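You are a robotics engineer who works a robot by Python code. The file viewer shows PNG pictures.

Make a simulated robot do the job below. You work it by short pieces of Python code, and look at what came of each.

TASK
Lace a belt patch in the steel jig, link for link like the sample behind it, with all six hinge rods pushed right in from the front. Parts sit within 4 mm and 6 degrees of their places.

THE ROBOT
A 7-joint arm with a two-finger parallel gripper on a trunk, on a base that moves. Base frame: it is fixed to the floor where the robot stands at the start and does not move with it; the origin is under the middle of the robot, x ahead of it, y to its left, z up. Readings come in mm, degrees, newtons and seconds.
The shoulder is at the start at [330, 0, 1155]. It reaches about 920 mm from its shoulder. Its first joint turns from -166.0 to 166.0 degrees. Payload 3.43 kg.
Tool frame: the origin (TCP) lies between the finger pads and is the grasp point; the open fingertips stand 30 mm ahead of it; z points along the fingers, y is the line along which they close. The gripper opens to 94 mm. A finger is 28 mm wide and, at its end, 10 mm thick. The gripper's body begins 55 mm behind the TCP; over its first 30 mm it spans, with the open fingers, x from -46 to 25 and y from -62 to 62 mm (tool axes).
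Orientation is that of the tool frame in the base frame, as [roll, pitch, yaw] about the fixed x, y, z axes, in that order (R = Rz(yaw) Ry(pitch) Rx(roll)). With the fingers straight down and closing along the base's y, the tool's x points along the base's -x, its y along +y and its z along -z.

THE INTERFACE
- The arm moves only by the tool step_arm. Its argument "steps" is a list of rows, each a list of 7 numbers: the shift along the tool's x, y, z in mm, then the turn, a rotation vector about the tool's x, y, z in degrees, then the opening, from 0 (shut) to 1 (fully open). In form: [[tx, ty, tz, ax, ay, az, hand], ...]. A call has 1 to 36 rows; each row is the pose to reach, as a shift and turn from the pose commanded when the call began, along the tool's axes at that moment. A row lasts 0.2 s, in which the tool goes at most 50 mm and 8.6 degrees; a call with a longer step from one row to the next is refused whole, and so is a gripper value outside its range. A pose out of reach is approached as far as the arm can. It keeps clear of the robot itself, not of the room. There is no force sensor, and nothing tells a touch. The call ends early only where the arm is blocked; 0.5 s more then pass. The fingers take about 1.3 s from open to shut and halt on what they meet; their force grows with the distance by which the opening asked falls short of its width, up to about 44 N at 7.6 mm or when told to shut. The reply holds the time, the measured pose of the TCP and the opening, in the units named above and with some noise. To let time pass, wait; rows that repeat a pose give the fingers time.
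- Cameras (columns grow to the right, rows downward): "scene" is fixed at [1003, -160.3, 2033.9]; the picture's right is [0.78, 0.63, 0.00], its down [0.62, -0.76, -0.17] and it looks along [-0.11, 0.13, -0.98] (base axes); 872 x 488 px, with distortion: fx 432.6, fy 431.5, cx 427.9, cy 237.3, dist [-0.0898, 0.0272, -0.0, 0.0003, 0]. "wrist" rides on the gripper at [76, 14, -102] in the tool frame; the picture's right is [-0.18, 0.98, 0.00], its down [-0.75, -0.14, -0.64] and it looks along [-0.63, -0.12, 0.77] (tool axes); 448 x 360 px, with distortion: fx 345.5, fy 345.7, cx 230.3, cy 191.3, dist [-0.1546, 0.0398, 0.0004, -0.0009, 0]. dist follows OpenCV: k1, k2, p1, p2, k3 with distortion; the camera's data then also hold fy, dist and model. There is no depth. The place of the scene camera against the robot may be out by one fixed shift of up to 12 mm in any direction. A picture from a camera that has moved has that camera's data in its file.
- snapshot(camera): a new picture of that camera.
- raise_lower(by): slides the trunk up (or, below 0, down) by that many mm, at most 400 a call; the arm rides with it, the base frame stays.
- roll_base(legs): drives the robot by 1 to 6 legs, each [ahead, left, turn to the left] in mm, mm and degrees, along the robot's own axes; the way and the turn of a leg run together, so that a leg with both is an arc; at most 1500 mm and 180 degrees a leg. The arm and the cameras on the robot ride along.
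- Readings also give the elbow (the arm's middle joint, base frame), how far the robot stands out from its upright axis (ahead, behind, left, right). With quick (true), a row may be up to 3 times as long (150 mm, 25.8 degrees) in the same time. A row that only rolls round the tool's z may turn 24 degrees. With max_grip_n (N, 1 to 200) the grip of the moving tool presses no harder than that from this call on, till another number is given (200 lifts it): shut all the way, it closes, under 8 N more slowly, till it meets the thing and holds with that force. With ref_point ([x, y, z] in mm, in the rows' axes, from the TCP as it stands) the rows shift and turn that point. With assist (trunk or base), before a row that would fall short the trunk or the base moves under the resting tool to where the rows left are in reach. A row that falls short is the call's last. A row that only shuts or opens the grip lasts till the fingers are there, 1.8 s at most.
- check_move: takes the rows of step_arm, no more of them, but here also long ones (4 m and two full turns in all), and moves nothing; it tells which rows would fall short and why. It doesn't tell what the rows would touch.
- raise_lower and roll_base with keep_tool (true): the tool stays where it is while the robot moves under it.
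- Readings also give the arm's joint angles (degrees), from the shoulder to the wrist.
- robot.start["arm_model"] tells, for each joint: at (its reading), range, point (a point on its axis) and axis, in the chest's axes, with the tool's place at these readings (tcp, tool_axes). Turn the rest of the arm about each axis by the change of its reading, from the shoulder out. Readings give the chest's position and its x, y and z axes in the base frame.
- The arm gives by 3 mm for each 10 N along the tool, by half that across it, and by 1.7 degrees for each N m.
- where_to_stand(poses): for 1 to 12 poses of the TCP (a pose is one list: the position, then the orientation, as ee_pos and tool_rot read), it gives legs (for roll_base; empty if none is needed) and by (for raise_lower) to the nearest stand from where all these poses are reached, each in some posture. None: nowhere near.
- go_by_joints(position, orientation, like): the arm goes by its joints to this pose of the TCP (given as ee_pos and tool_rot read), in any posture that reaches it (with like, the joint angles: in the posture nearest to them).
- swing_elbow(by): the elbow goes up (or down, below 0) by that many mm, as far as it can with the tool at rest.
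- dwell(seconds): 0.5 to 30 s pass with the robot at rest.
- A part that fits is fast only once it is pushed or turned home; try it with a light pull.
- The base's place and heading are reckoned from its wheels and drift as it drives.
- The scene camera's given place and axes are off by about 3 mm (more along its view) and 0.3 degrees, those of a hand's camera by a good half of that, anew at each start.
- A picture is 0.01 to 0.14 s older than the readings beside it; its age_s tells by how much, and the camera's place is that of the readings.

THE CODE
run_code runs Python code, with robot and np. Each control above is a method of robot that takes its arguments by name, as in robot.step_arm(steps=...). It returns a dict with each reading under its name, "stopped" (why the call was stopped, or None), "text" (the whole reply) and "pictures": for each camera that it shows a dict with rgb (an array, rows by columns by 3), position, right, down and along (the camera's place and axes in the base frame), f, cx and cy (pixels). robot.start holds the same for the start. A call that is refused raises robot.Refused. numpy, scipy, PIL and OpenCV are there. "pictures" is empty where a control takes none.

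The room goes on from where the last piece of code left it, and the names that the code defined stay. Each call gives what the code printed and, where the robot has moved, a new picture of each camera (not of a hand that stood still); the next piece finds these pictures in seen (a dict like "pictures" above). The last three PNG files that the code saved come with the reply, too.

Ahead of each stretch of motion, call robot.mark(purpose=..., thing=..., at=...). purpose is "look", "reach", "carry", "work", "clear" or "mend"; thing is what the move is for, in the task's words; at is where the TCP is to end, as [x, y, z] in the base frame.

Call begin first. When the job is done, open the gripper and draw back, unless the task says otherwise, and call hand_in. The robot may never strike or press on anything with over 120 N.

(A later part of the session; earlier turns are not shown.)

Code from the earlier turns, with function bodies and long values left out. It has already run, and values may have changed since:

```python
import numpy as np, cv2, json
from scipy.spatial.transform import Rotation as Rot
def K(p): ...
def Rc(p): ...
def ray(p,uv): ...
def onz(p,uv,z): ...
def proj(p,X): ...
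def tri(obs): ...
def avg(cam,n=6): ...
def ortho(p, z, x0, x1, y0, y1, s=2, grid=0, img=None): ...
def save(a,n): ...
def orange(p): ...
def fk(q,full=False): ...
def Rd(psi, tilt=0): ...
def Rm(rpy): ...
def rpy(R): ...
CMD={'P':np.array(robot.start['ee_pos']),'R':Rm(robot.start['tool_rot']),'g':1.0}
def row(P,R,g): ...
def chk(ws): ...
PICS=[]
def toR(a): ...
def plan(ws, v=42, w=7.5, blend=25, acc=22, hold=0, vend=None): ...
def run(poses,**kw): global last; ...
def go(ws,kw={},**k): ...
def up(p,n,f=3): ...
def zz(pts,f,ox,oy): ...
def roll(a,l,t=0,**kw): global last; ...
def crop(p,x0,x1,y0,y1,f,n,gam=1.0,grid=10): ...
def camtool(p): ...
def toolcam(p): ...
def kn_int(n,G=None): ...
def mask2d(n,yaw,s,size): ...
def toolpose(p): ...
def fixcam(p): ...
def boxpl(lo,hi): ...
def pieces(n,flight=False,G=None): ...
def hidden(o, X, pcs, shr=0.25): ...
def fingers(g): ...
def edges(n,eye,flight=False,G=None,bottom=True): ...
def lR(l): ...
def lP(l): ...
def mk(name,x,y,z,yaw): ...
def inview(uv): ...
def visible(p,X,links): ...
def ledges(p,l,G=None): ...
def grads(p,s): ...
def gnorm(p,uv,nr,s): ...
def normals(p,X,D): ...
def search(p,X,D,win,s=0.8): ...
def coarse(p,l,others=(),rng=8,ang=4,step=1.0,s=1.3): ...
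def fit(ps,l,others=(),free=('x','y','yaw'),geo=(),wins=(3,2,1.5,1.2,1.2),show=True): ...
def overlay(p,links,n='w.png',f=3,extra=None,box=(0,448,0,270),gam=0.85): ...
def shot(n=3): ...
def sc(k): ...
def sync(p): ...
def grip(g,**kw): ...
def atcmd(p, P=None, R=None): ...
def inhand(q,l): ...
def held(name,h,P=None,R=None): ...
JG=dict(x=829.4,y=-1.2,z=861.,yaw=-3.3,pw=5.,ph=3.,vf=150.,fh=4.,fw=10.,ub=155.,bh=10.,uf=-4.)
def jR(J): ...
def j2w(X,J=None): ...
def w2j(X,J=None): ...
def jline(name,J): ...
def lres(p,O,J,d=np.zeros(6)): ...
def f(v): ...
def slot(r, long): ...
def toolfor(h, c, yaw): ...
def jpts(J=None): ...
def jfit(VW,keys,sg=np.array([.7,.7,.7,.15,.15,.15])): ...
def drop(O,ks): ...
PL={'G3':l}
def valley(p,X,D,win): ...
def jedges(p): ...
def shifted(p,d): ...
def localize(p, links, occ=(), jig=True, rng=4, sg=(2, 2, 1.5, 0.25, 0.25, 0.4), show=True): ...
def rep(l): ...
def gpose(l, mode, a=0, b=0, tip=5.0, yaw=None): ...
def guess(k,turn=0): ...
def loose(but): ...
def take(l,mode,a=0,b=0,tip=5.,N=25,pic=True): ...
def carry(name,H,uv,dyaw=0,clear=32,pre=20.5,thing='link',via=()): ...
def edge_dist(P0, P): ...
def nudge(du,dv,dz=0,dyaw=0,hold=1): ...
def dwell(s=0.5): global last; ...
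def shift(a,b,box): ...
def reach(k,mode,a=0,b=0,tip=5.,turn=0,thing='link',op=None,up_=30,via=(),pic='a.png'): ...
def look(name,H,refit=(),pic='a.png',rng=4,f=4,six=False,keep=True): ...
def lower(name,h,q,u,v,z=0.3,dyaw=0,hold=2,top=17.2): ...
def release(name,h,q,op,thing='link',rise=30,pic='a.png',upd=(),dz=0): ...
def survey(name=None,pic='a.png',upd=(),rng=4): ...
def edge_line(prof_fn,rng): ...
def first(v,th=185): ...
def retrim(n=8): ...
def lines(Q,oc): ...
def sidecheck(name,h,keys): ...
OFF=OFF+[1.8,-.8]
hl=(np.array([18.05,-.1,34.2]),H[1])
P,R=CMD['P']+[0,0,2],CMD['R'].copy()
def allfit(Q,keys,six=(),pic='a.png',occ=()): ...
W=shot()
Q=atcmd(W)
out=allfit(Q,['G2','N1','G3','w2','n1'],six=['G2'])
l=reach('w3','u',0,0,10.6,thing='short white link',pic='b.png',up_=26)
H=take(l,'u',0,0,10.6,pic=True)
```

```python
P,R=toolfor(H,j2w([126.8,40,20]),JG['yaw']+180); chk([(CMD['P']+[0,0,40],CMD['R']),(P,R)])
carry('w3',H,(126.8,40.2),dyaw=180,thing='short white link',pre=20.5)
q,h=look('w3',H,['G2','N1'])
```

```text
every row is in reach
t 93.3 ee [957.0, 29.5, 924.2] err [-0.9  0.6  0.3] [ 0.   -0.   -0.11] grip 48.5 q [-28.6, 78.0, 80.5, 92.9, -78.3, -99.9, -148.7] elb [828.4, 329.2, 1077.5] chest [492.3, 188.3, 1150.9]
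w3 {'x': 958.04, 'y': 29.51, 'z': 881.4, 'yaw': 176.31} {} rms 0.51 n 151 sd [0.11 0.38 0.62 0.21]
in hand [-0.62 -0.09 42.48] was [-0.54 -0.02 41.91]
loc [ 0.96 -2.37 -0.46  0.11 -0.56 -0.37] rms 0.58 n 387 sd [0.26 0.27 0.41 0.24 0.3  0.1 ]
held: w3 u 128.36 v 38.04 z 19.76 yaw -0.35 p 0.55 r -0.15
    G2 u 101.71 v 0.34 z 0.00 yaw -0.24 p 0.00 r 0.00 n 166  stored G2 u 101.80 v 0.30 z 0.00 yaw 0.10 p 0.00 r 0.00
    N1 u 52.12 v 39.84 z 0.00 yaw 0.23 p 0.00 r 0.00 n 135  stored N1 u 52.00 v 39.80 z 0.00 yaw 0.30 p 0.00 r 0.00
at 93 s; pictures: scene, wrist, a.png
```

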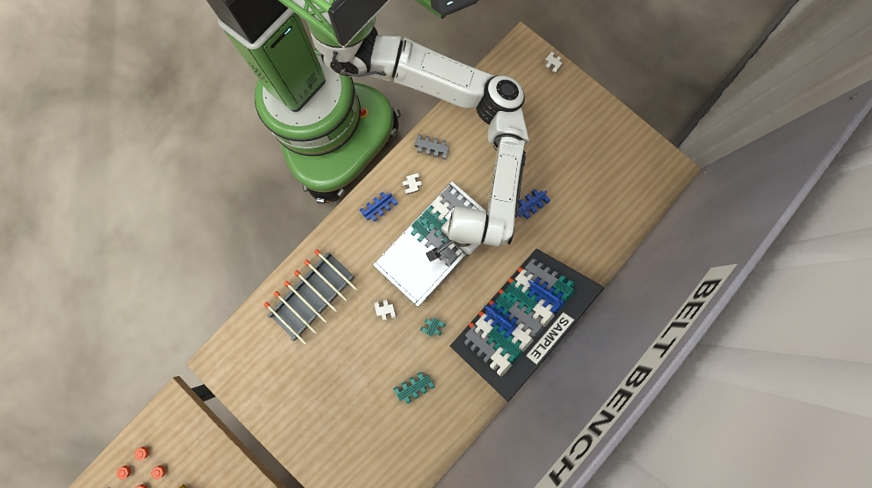

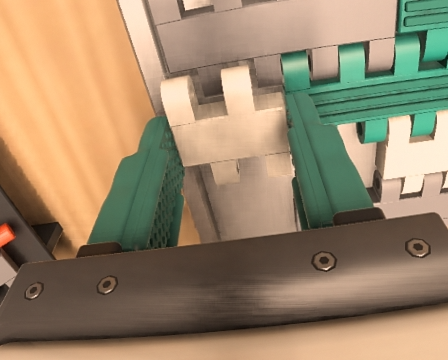

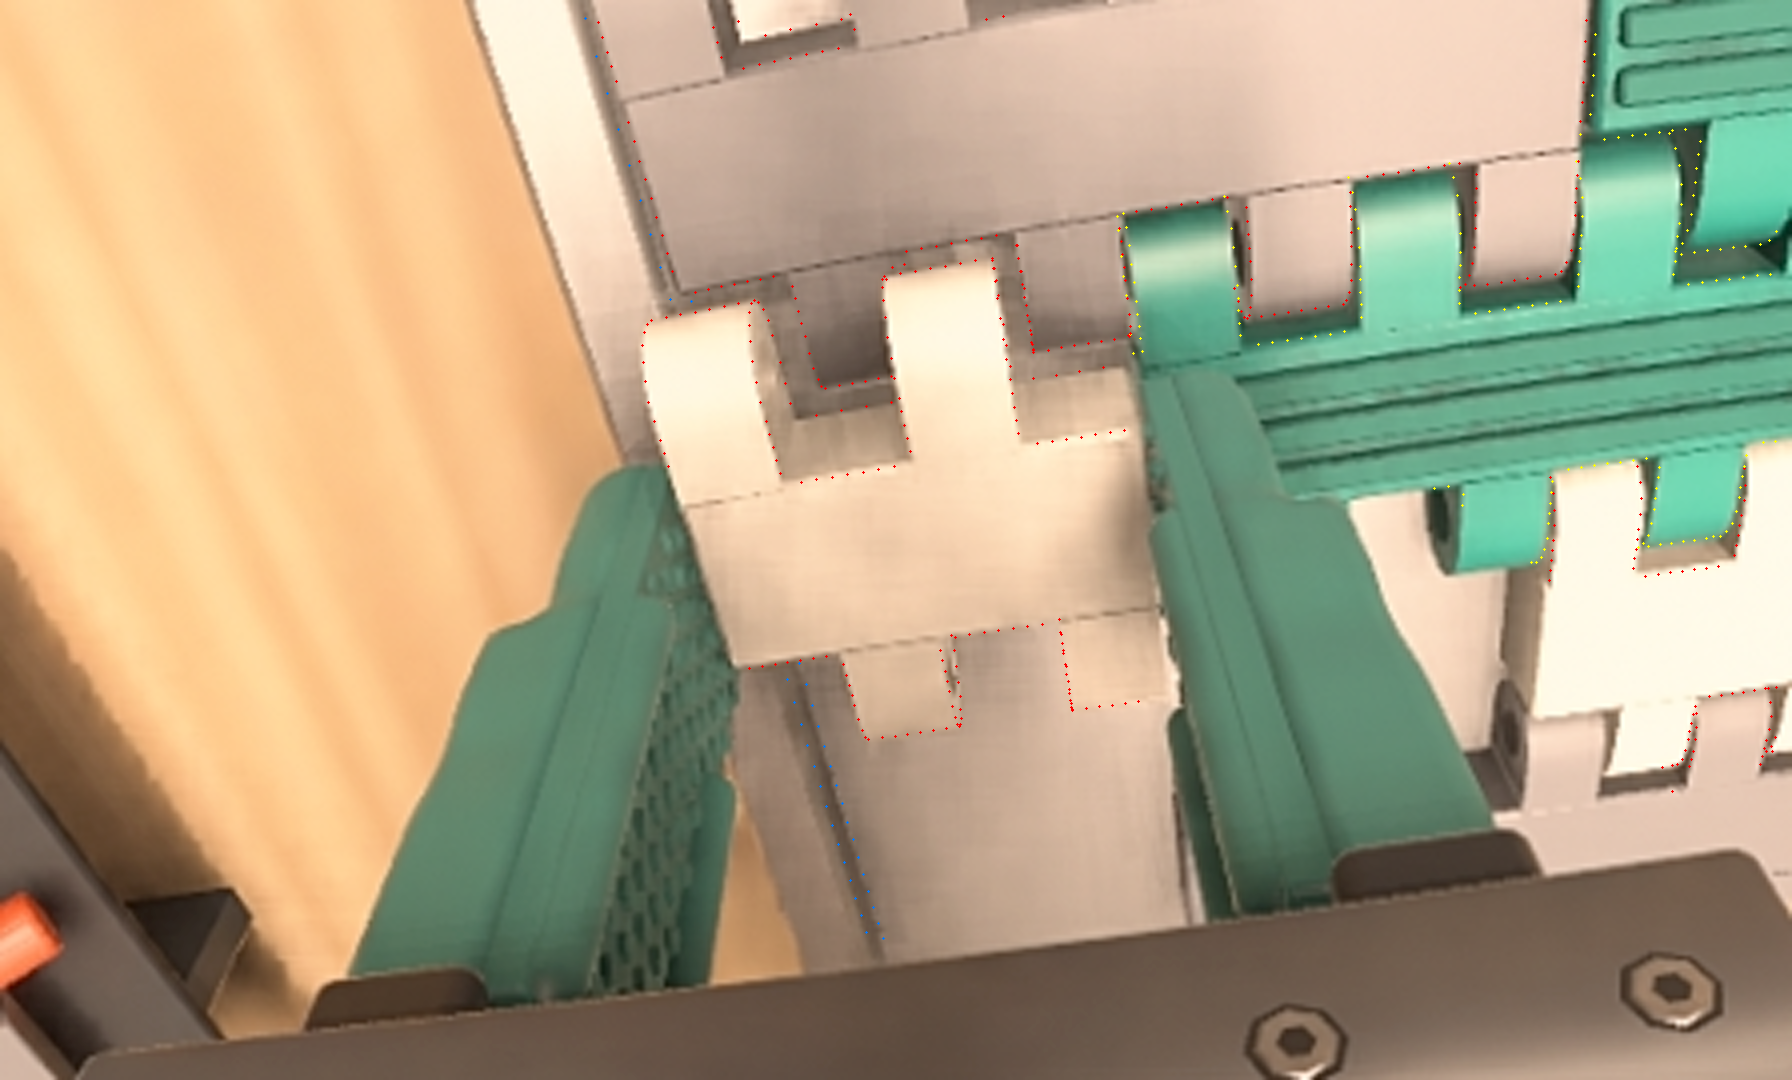

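```python
def align(name,h,q,u,v,z=17.6,dyaw=0,hold=2):
    m=held(name,h,q['TP'],q['TR']); dy=(JG['yaw']+dyaw-m['yaw']+90)%180-90
    Z=Rot.from_euler('z',dy,degrees=True).as_matrix(); d=j2w([u,v,z])-Z@q['TR']@h[0]-q['TP']; P0=CMD['P'].copy(); R0=CMD['R'].copy(); print('shift',d.round(2),'yaw',round(dy,2))
    run([(P0+d*s,Rot.from_euler('z',dy*s,degrees=True).as_matrix()@R0,CMD['g']) for s in [.3,.7,.92,1.]+[1.]*hold])
def down(steps,hold=1):
    # steps: (du,dv,dz) from here, in jig axes
    P,R=CMD['P'].copy(),CMD['R'].copy(); run([(P+jR(JG)@np.array(s,float),R,CMD['g']) for s in list(steps)+[steps[-1]]*hold])
align('w3',h,q,126.7,40.1)
q,h=look('w3',h,['G2','N1'],rng=3,pic=None)
m=held('w3',h,q['TP'],q['TR']); c=w2j(lP(m))
if abs(c[0]-126.7)<.6 and abs(c[1]-40.1)<.8:
    e=126.4-c[0]; zt=6.0-c[2]
    down([(0,0,-1.3),(0,0,-2.8),(e*.6,0,-4),(e,0,-5.5),(e,0,-7.5),(e,0,-9.7),(e,0,zt)],hold=2)
    q,h=look('w3',h,['G2','N1'],rng=3,six=True)
```

```text
shift [-1.52  2.16 -2.16] yaw 0.35
t 94.6 ee [955.9, 32.1, 922.0] err [-0.5  1.   0.3] [-0.   -0.    0.15] grip 48.5 q [-29.0, 77.8, 80.6, 93.4, -78.2, -99.9, -149.1] elb [830.5, 334.0, 1078.0] chest [492.3, 188.3, 1150.9]
w3 {'x': 956.53, 'y': 31.75, 'z': 879.07, 'yaw': 176.69} {} rms 0.51 n 151 sd [0.12 0.44 0.7  0.21]
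in hand [-0.69 -0.1  42.64] was [-0.58 -0.05 42.19]
loc [ 1.36 -1.76 -0.3  -0.   -0.29 -0.17] rms 0.59 n 388 sd [0.23 0.23 0.38 0.2  0.27 0.08]
held: w3 u 126.89 v 40.70 z 17.53 yaw 0.24 p 0.29 r -0.01
    G2 u 101.70 v 0.34 z 0.00 yaw -0.25 p 0.00 r 0.00 n 153  stored G2 u 101.80 v 0.30 z 0.00 yaw 0.10 p 0.00 r 0.00
    N1 u 52.13 v 39.80 z 0.00 yaw 0.20 p 0.00 r 0.00 n 132  stored N1 u 52.00 v 39.80 z 0.00 yaw 0.30 p 0.00 r 0.00
t 96.5 ee [955.2, 31.9, 912.6] err [-0.7  0.8  2.4] [0.01 0.2  0.15] grip 48.5 q [-29.1, 76.9, 81.1, 93.1, -77.4, -99.4, -148.8] elb [824.9, 332.3, 1073.8] chest [492.2, 188.4, 1151.0]
w3 {'x': 955.96, 'y': 31.28, 'z': 868.33, 'yaw': 176.52, 'pitch': 0.11, 'roll': -0.28} {} rms 0.45 n 155 sd [0.12 0.37 0.49 0.15 0.46 0.6 ]
in hand [-0.19 -0.04 41.85] was [-0.63 -0.08 42.42]
loc [ 2.09 -1.75  1.37  0.1   0.1  -0.18] rms 0.64 n 359 sd [0.18 0.23 0.37 0.26 0.26 0.1 ]
held: w3 u 126.80 v 40.37 z 8.25 yaw 0.09 p 0.01 r -0.37
    G2 u 101.91 v 0.40 z 0.00 yaw -0.11 p 0.00 r 0.00 n 169  stored G2 u 101.80 v 0.30 z 0.00 yaw 0.10 p 0.00 r 0.00
    N1 u 51.95 v 39.78 z 0.00 yaw 0.16 p 0.00 r 0.00 n 118  stored N1 u 52.00 v 39.80 z 0.00 yaw 0.30 p 0.00 r 0.00
at 97 s; pictures: scene, wrist, a.png
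```

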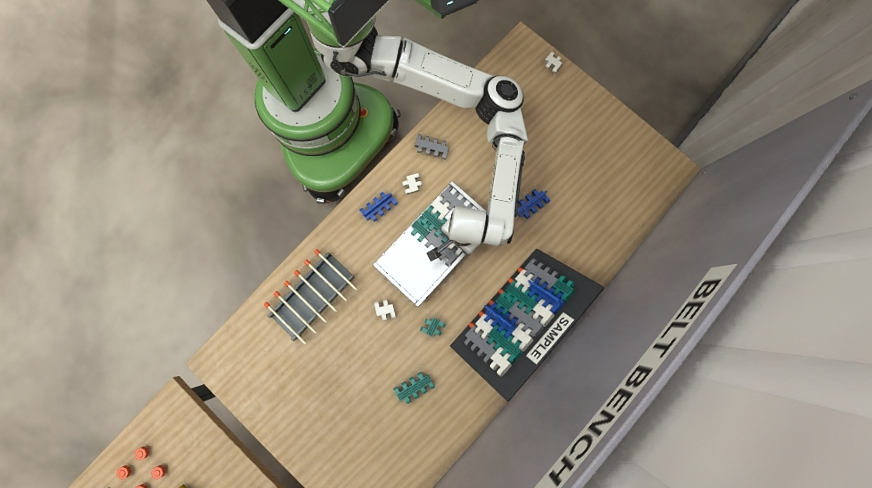

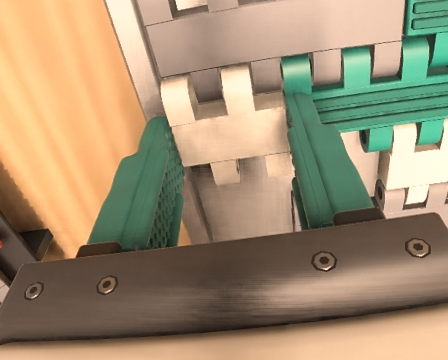

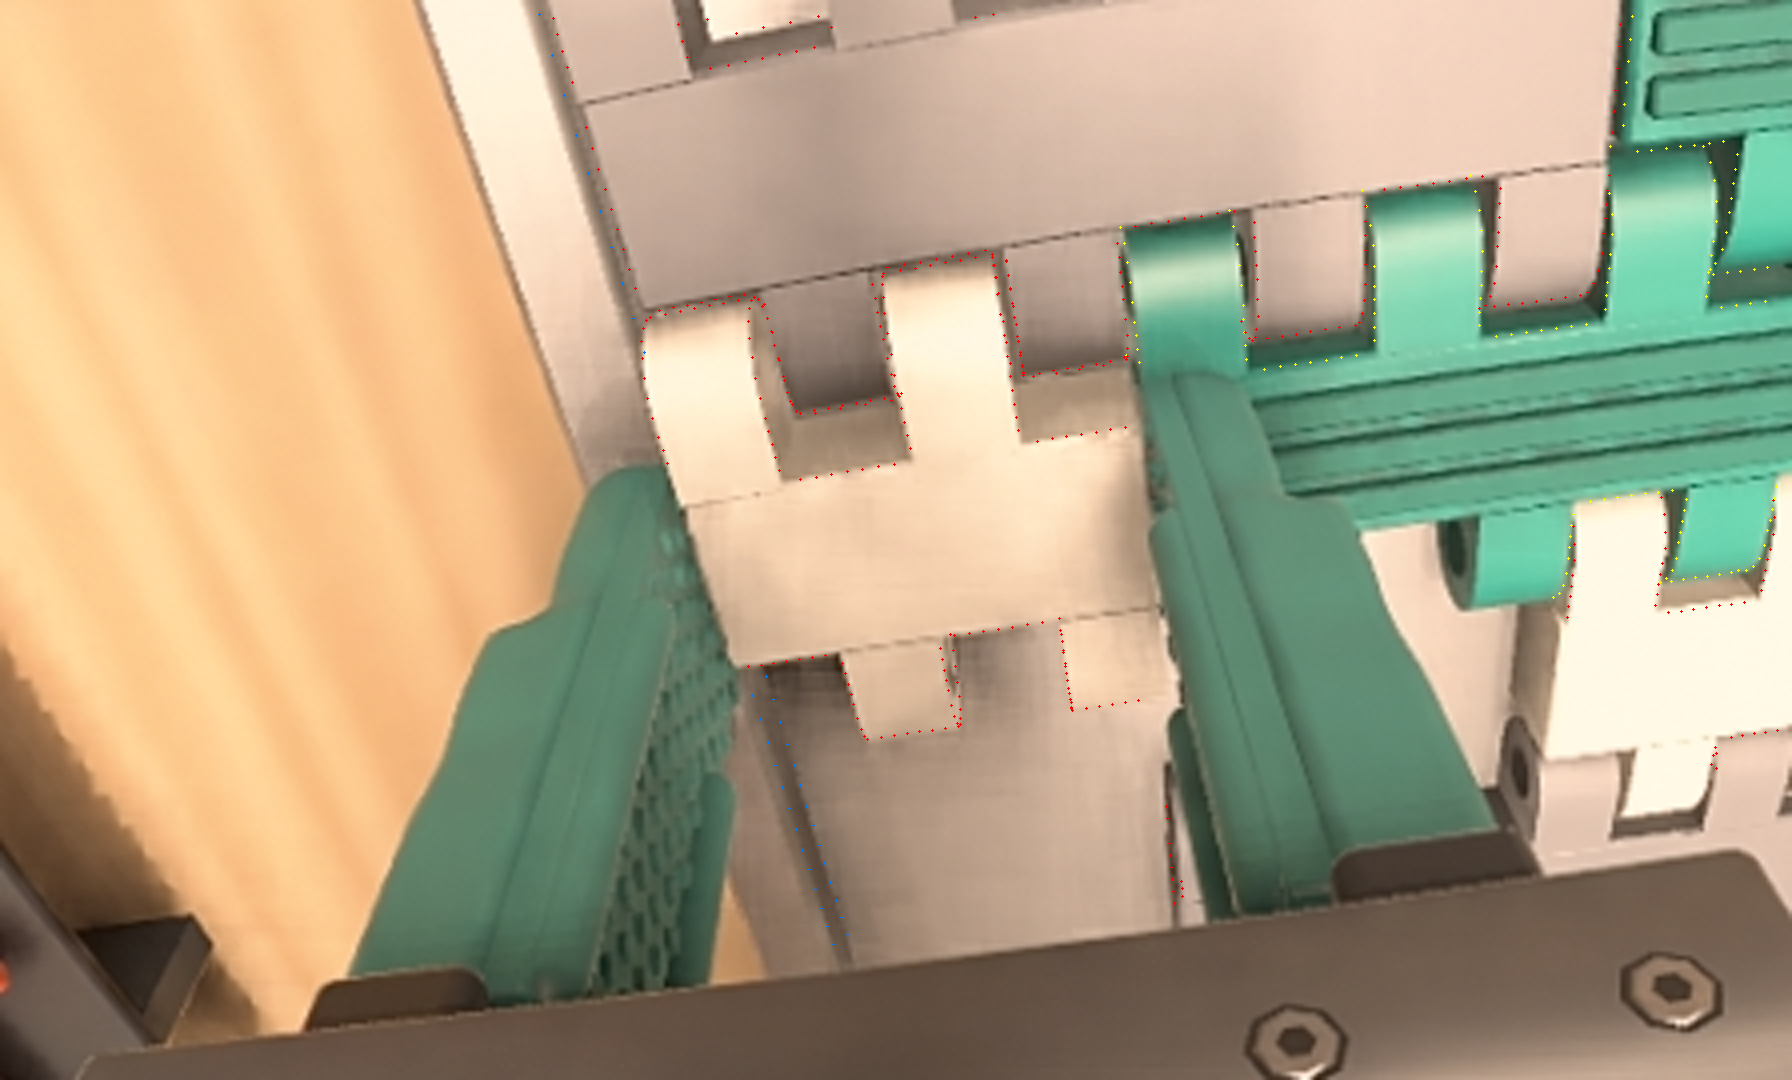

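```python
def letgo(name,h,q,op,thing,lift=0,rise=28,pic='a.png',upd=()):
    m=held(name,h,q['TP'],q['TR']); m['yaw']=JG['yaw']+(m['yaw']-JG['yaw']+90)%180-90; PL[name]=dict(m,z=JG['z'],pitch=0.,roll=0.)
    P,R=CMD['P']+[0,0,lift],CMD['R'].copy()
    robot.mark(purpose='clear',thing=thing,at=(P+[0,0,rise]).round().tolist())
    pre=[(P,R,CMD['g'])]*2 if lift else []
    sv=dict(CMD); CMD['P']=P; CMD['g']=op/94; ps=plan([(P+[0,0,rise],R,op/94)],v=20,acc=8,hold=1); CMD.update(sv)
    run(pre+[(P,R,op/94)]+ps)
    return survey(name,pic,upd)
q=letgo('w3',h,q,56,'short white link',lift=2.4,rise=20,upd=('G2','N1'))
```

```text
t 98.4 ee [954.2, 30.5, 934.5] err [-1.7 -0.6  1.9] [0.01 0.1  0.15] grip 56.4 q [-28.9, 78.5, 80.1, 93.5, -79.0, -100.4, -149.3] elb [829.4, 333.8, 1086.5] chest [492.7, 188.3, 1153.9]
loc [ 1.42 -2.12 -0.52  0.41 -0.16 -0.14] rms 0.63 n 469 sd [0.25 0.26 0.38 0.21 0.23 0.08]
    G3 u 52.42 v 118.75 z 0.00 yaw 0.35 p 0.00 r 0.00 n 65 rms 0.55  stored G3 u 52.40 v 119.20 z 0.00 yaw -0.10 p 0.00 r 0.00
    w2 u 27.18 v 79.18 z 0.00 yaw -0.11 p 0.00 r 0.00 n 57 rms 0.44  stored w2 u 27.30 v 79.60 z 0.00 yaw 0.00 p 0.00 r 0.00
    N1 u 51.91 v 39.82 z 0.00 yaw 0.37 p 0.00 r 0.00 n 160 rms 0.50  stored N1 u 52.00 v 39.80 z 0.00 yaw 0.30 p 0.00 r 0.00
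    G2 u 101.85 v 0.24 z 0.00 yaw -0.41 p 0.00 r 0.00 n 166 rms 0.68  stored G2 u 101.80 v 0.30 z 0.00 yaw 0.10 p 0.00 r 0.00
    w3 u 126.43 v 40.37 z 0.00 yaw 0.62 p 0.00 r 0.00 n 147 rms 0.43  stored w3 u 126.80 v 40.37 z 0.00 yaw 0.09 p 0.00 r 0.00
      6dof w3 u 126.50 v 40.22 z 0.47 yaw 0.56 p -0.53 r 0.38
at 98 s; pictures: scene, wrist, a.png
```

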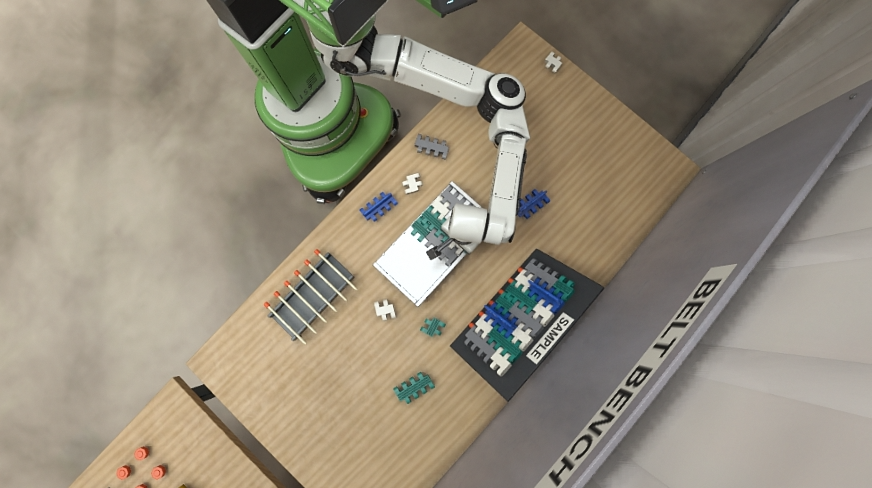

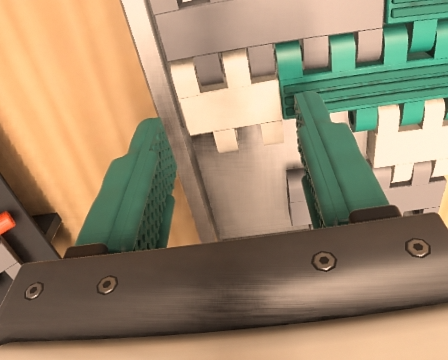

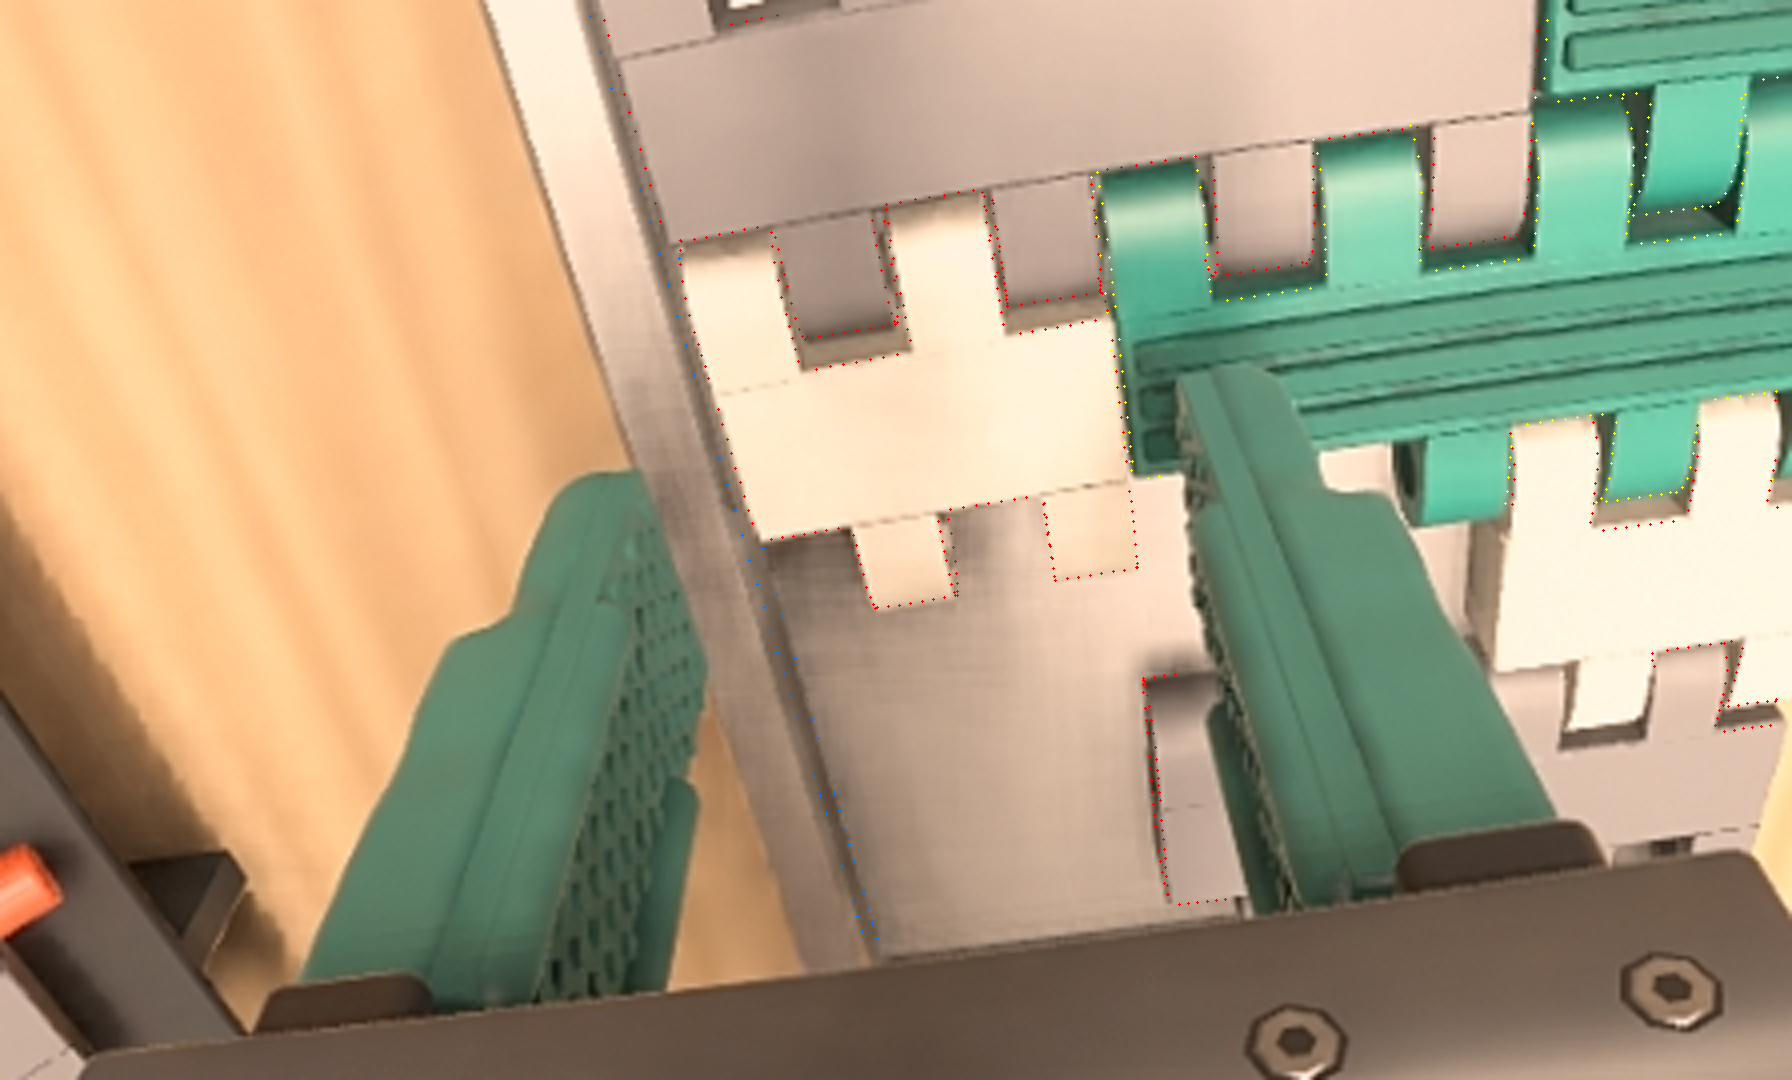

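```python
PL['G2']['yaw']=JG['yaw']-.1
CMD['P']=CMD['P']+[.3,-1.2,0]; OFF=OFF+[0,-1.5]
l=reach('B2','f',0,0,22,thing='long blue link',pic='b.png',up_=30,op=36)
l2,G=fit(atcmd(PICS[-1]),l,free=('x','y','z','yaw'),geo=('fh','ft'),wins=(3,2,1.5,1.2))
```

```text
t 100.7 ee [1048.4, 259.3, 899.7] err [-2.6  2.3  0.6] [-0.29  0.07  0.2 ] grip 36.0 q [-47.3, 79.0, 82.0, 75.1, -77.4, -94.8, -102.4] elb [766.9, 431.0, 1087.0] chest [492.9, 186.6, 1150.1]
B2 {'x': 1050.33, 'y': 259.41, 'z': 817.17, 'yaw': 75.86} {} rms 0.43 n 351 sd [0.09 0.12 0.3  0.1 ]
guess 1051.0083752093803 256.9713567839196 75.7
B2 {'x': 1050.32, 'y': 259.39, 'z': 817.2, 'yaw': 75.86} {'fh': 24.58, 'ft': 2.9} rms 0.43 n 351 sd [0.1  0.12 0.31 0.11 1.51 0.1 ]
at 101 s; pictures: scene, wrist, b.png
```

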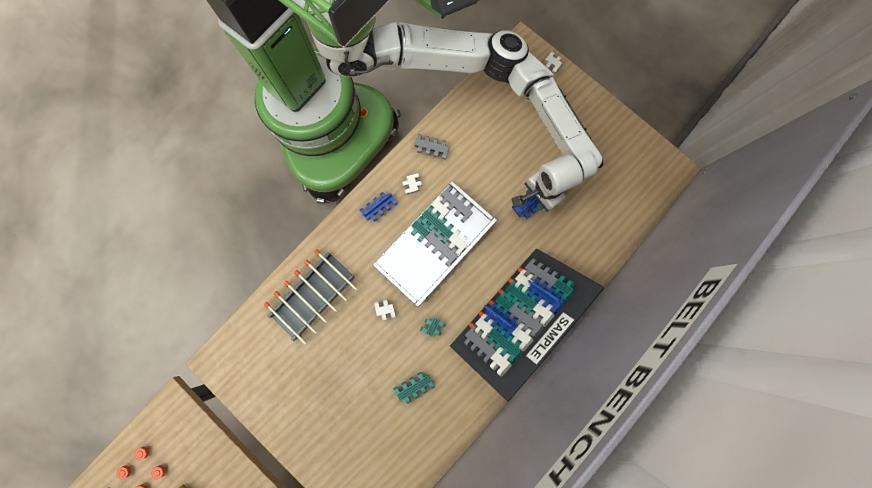

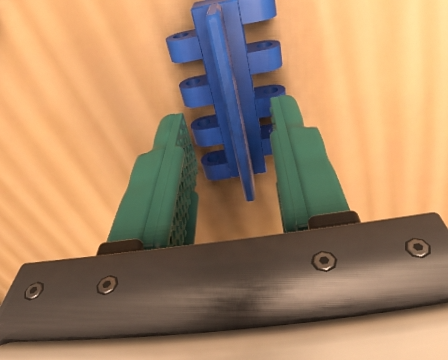

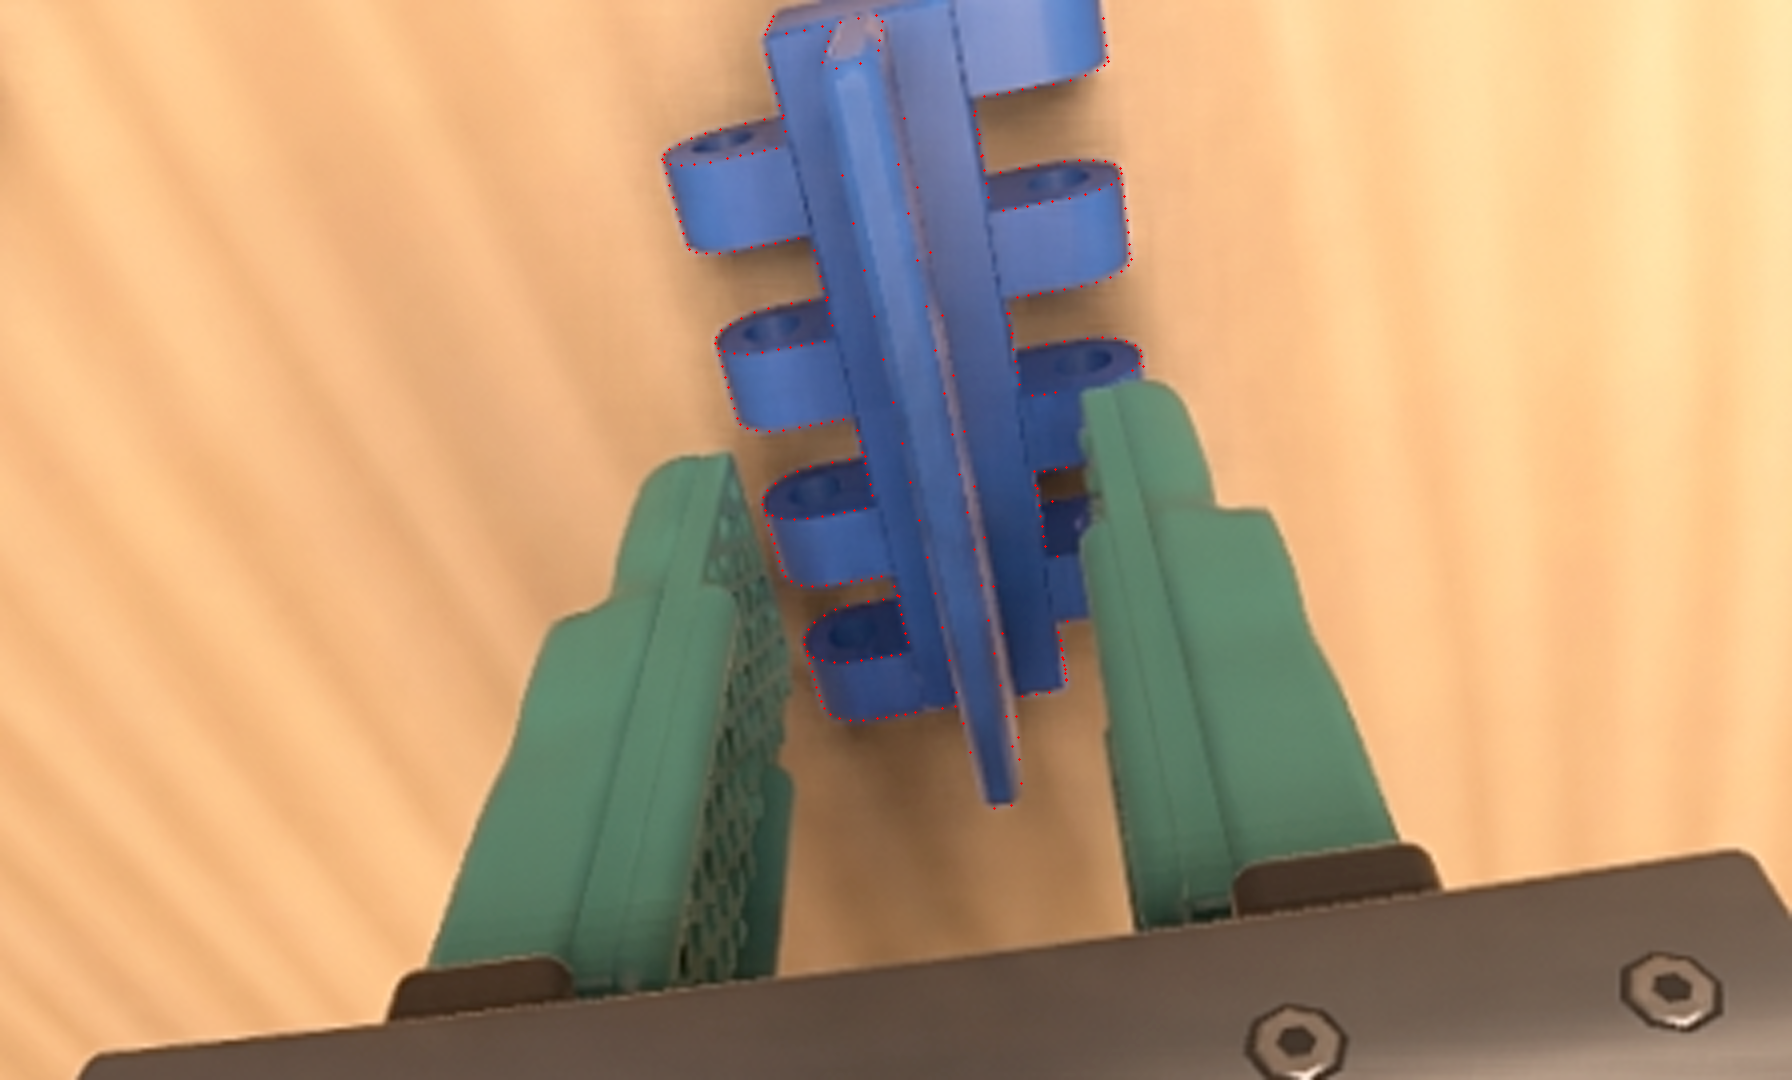

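```python
H=take(l,'f',0,0,22,N=30,pic=False)
assert 2<last['grip_width']<9
carry('B2',H,(101.6,79.8),thing='long blue link',pre=21,clear=35)
q,h=look('B2',H,['G3','w2','N1','w3'],six=True)
```

```text
t 104.6 ee [1048.9, 259.7, 870.0] err [-1.4  0.3  0.8] [-0.27  0.17  0.14] grip 4.8 q [-47.4, 76.4, 82.9, 74.2, -75.1, -92.9, -101.6] elb [763.5, 428.4, 1070.6] chest [492.8, 186.6, 1150.2]
B2 {'x': 1050.38, 'y': 259.31, 'z': 816.11, 'yaw': 75.7} {} rms 0.47 n 204 sd [0.1  0.11 0.31 0.14]
B2 {'x': 1050.46, 'y': 259.38, 'z': 816.29, 'yaw': 75.68, 'pitch': -0.48, 'roll': -0.31} {} rms 0.48 n 207 sd [0.11 0.14 0.33 0.13 0.34 0.25]
in hand [ 0.08 -0.07 53.06]
t 108.1 ee [932.5, 71.1, 936.2] err [-3.   0.4  0.7] [ 0.1  -0.01  0.09] grip 4.8 q [-36.3, 81.4, 83.8, 100.5, -82.6, -97.6, -59.7] elb [810.6, 376.0, 1101.1] chest [493.7, 187.5, 1154.1]
B2 {'x': 935.45, 'y': 70.5, 'z': 882.65, 'yaw': -3.77, 'pitch': -0.34, 'roll': -0.35} {} rms 0.47 n 205 sd [0.16 0.13 0.38 0.15 0.36 0.28]
in hand [ 0.04 -0.17 52.87] was [ 0.08 -0.07 53.06]
loc [ 0.46  0.47  0.13 -0.13  0.38 -0.1 ] rms 0.50 n 604 sd [0.16 0.19 0.16 0.12 0.15 0.05]
held: B2 u 101.73 v 80.06 z 21.31 yaw -0.12 p 0.03 r -0.50
    G3 u 52.49 v 119.30 z 0.00 yaw -0.08 p 0.00 r 0.00 n 88  stored G3 u 52.40 v 119.20 z 0.00 yaw -0.10 p 0.00 r 0.00
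    w2 u 27.49 v 80.06 z 0.00 yaw -1.37 p 0.00 r 0.00 n 16  stored w2 u 27.30 v 79.60 z 0.00 yaw 0.00 p 0.00 r 0.00
    N1 u 51.78 v 39.61 z 0.00 yaw 0.26 p 0.00 r 0.00 n 136  stored N1 u 51.91 v 39.82 z 0.00 yaw 0.37 p 0.00 r 0.00
    w3 u 126.33 v 40.38 z 0.00 yaw 0.93 p 0.00 r 0.00 n 42  stored w3 u 126.43 v 40.37 z 0.00 yaw 0.62 p 0.00 r 0.00
at 108 s; pictures: scene, wrist, a.png
```

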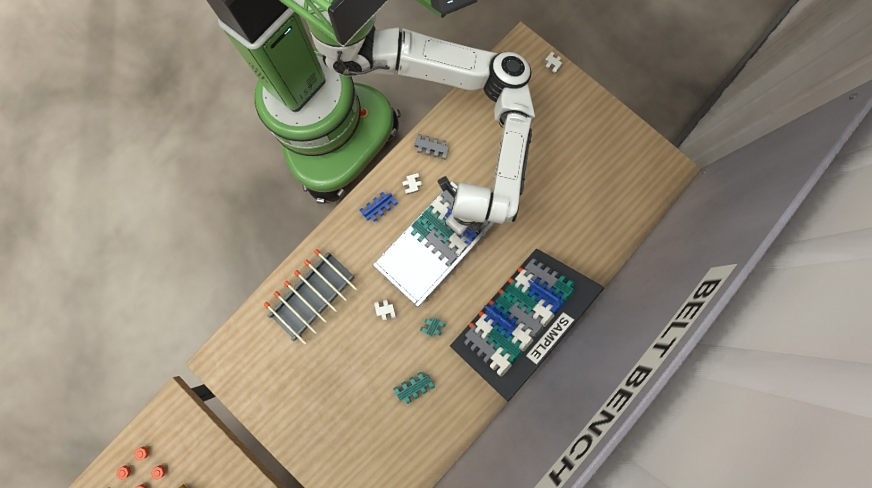

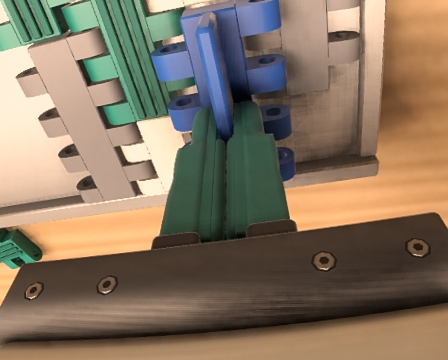

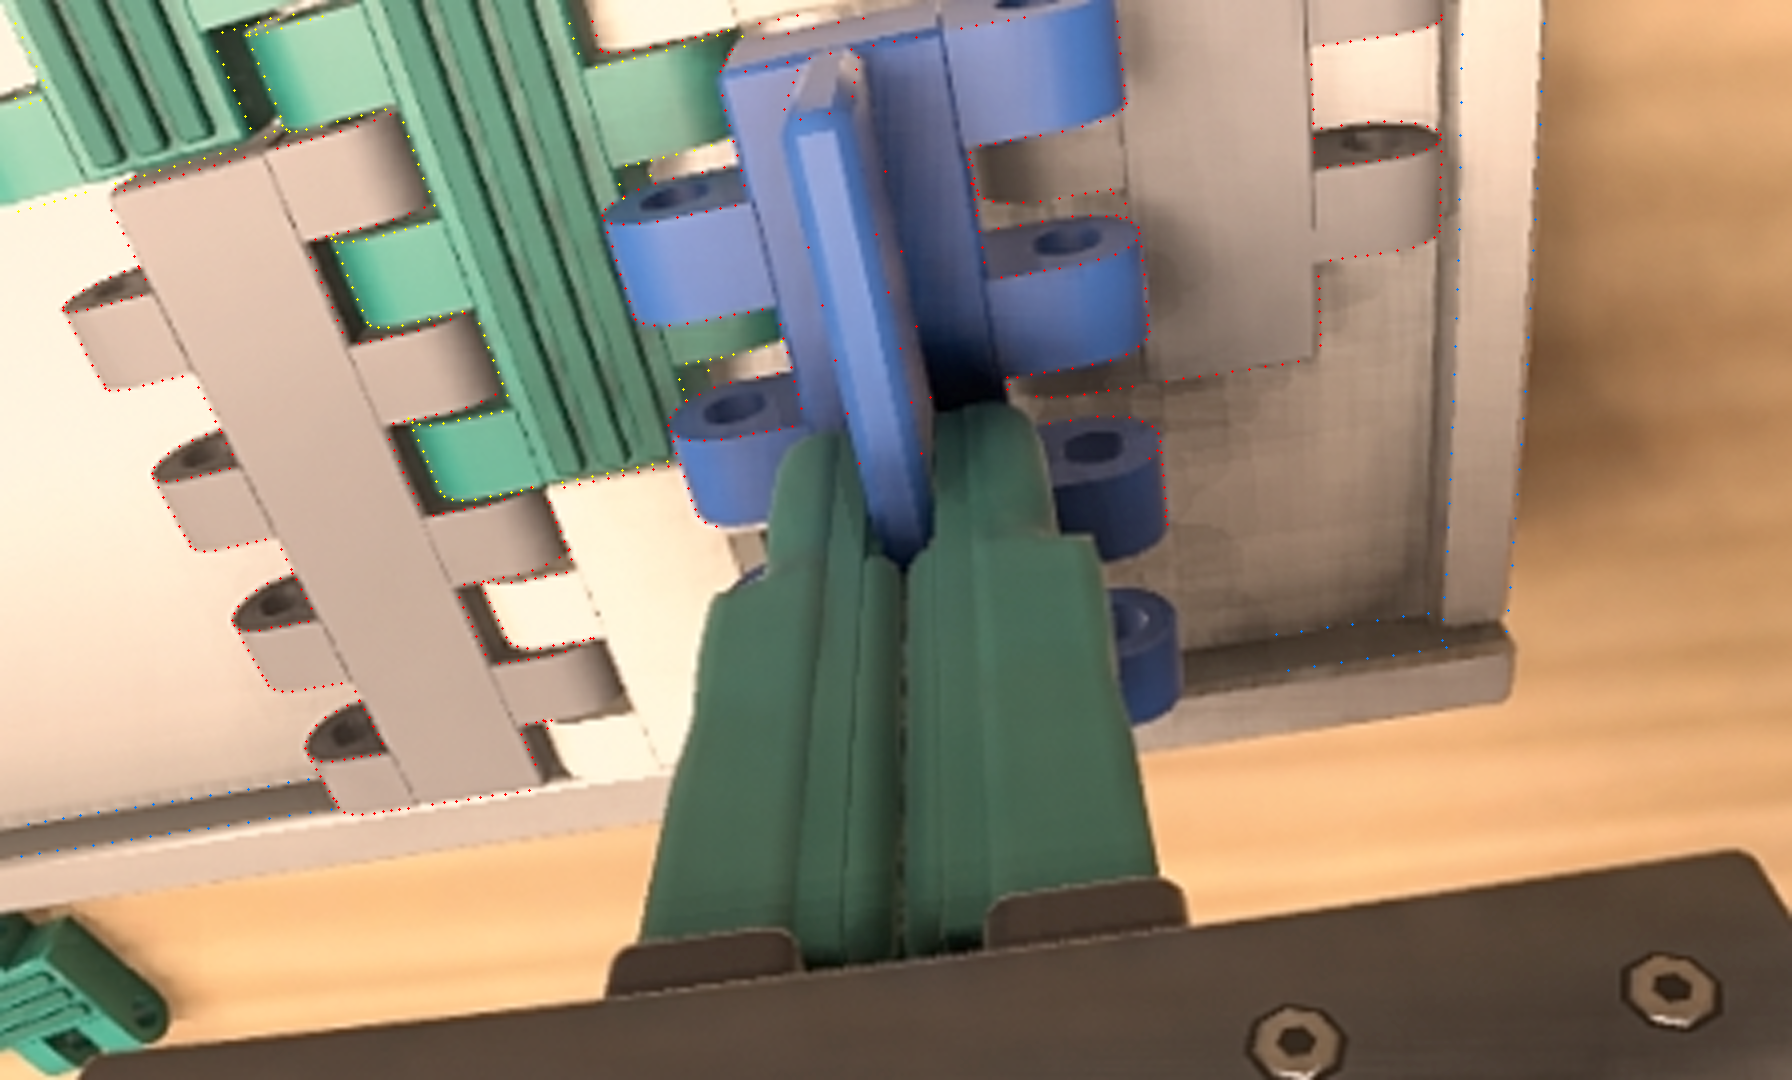

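```python
PL['G3']=mk('G3',*j2w([52.45,119.25,0]),JG['yaw']-.1); PL['N1']=mk('N1',*j2w([51.85,39.7,0]),JG['yaw']+.3); PL['w3']=mk('w3',*j2w([126.4,40.35,0]),JG['yaw']+.7)
lower('B2',h,q,101.6,79.85,z=12.5,top=18.5,hold=2)
q,h2=look('B2',h,['G3','N1','w3'],rng=2,six=True); c=w2j(lP(held('B2',h2,q['TP'],q['TR'])))
```

```text
shift [-0.14 -0.2  -8.81] yaw 0.12
t 110.0 ee [934.3, 72.8, 928.1] err [-1.1  2.3  1.4] [-0.01 -0.2   0.27] grip 4.8 q [-36.5, 80.6, 84.4, 100.5, -81.6, -97.1, -59.5] elb [811.1, 375.9, 1097.9] chest [493.7, 187.6, 1154.1]
B2 {'x': 935.42, 'y': 70.33, 'z': 873.93, 'yaw': -3.7, 'pitch': -0.76, 'roll': -0.17} {} rms 0.56 n 200 sd [0.21 0.15 0.45 0.17 0.51 0.29]
in hand [-0.08 -0.14 52.77] was [ 0.04 -0.17 52.87]
loc [ 0.66  1.04  0.11  0.04  0.36 -0.21] rms 0.52 n 603 sd [0.14 0.16 0.15 0.11 0.15 0.05]
held: B2 u 101.89 v 80.62 z 12.59 yaw -0.16 p -0.39 r -0.14
    G3 u 52.50 v 118.87 z 0.00 yaw -0.16 p 0.00 r 0.00 n 82  stored G3 u 52.45 v 119.25 z 0.00 yaw -0.10 p 0.00 r 0.00
    N1 u 51.82 v 39.55 z 0.00 yaw 0.21 p 0.00 r 0.00 n 151  stored N1 u 51.85 v 39.70 z 0.00 yaw 0.30 p 0.00 r 0.00
    w3 u 126.47 v 40.27 z 0.00 yaw 0.58 p 0.00 r 0.00 n 44  stored w3 u 126.40 v 40.35 z 0.00 yaw 0.70 p 0.00 r 0.00
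at 110 s; pictures: scene, wrist, a.png
```

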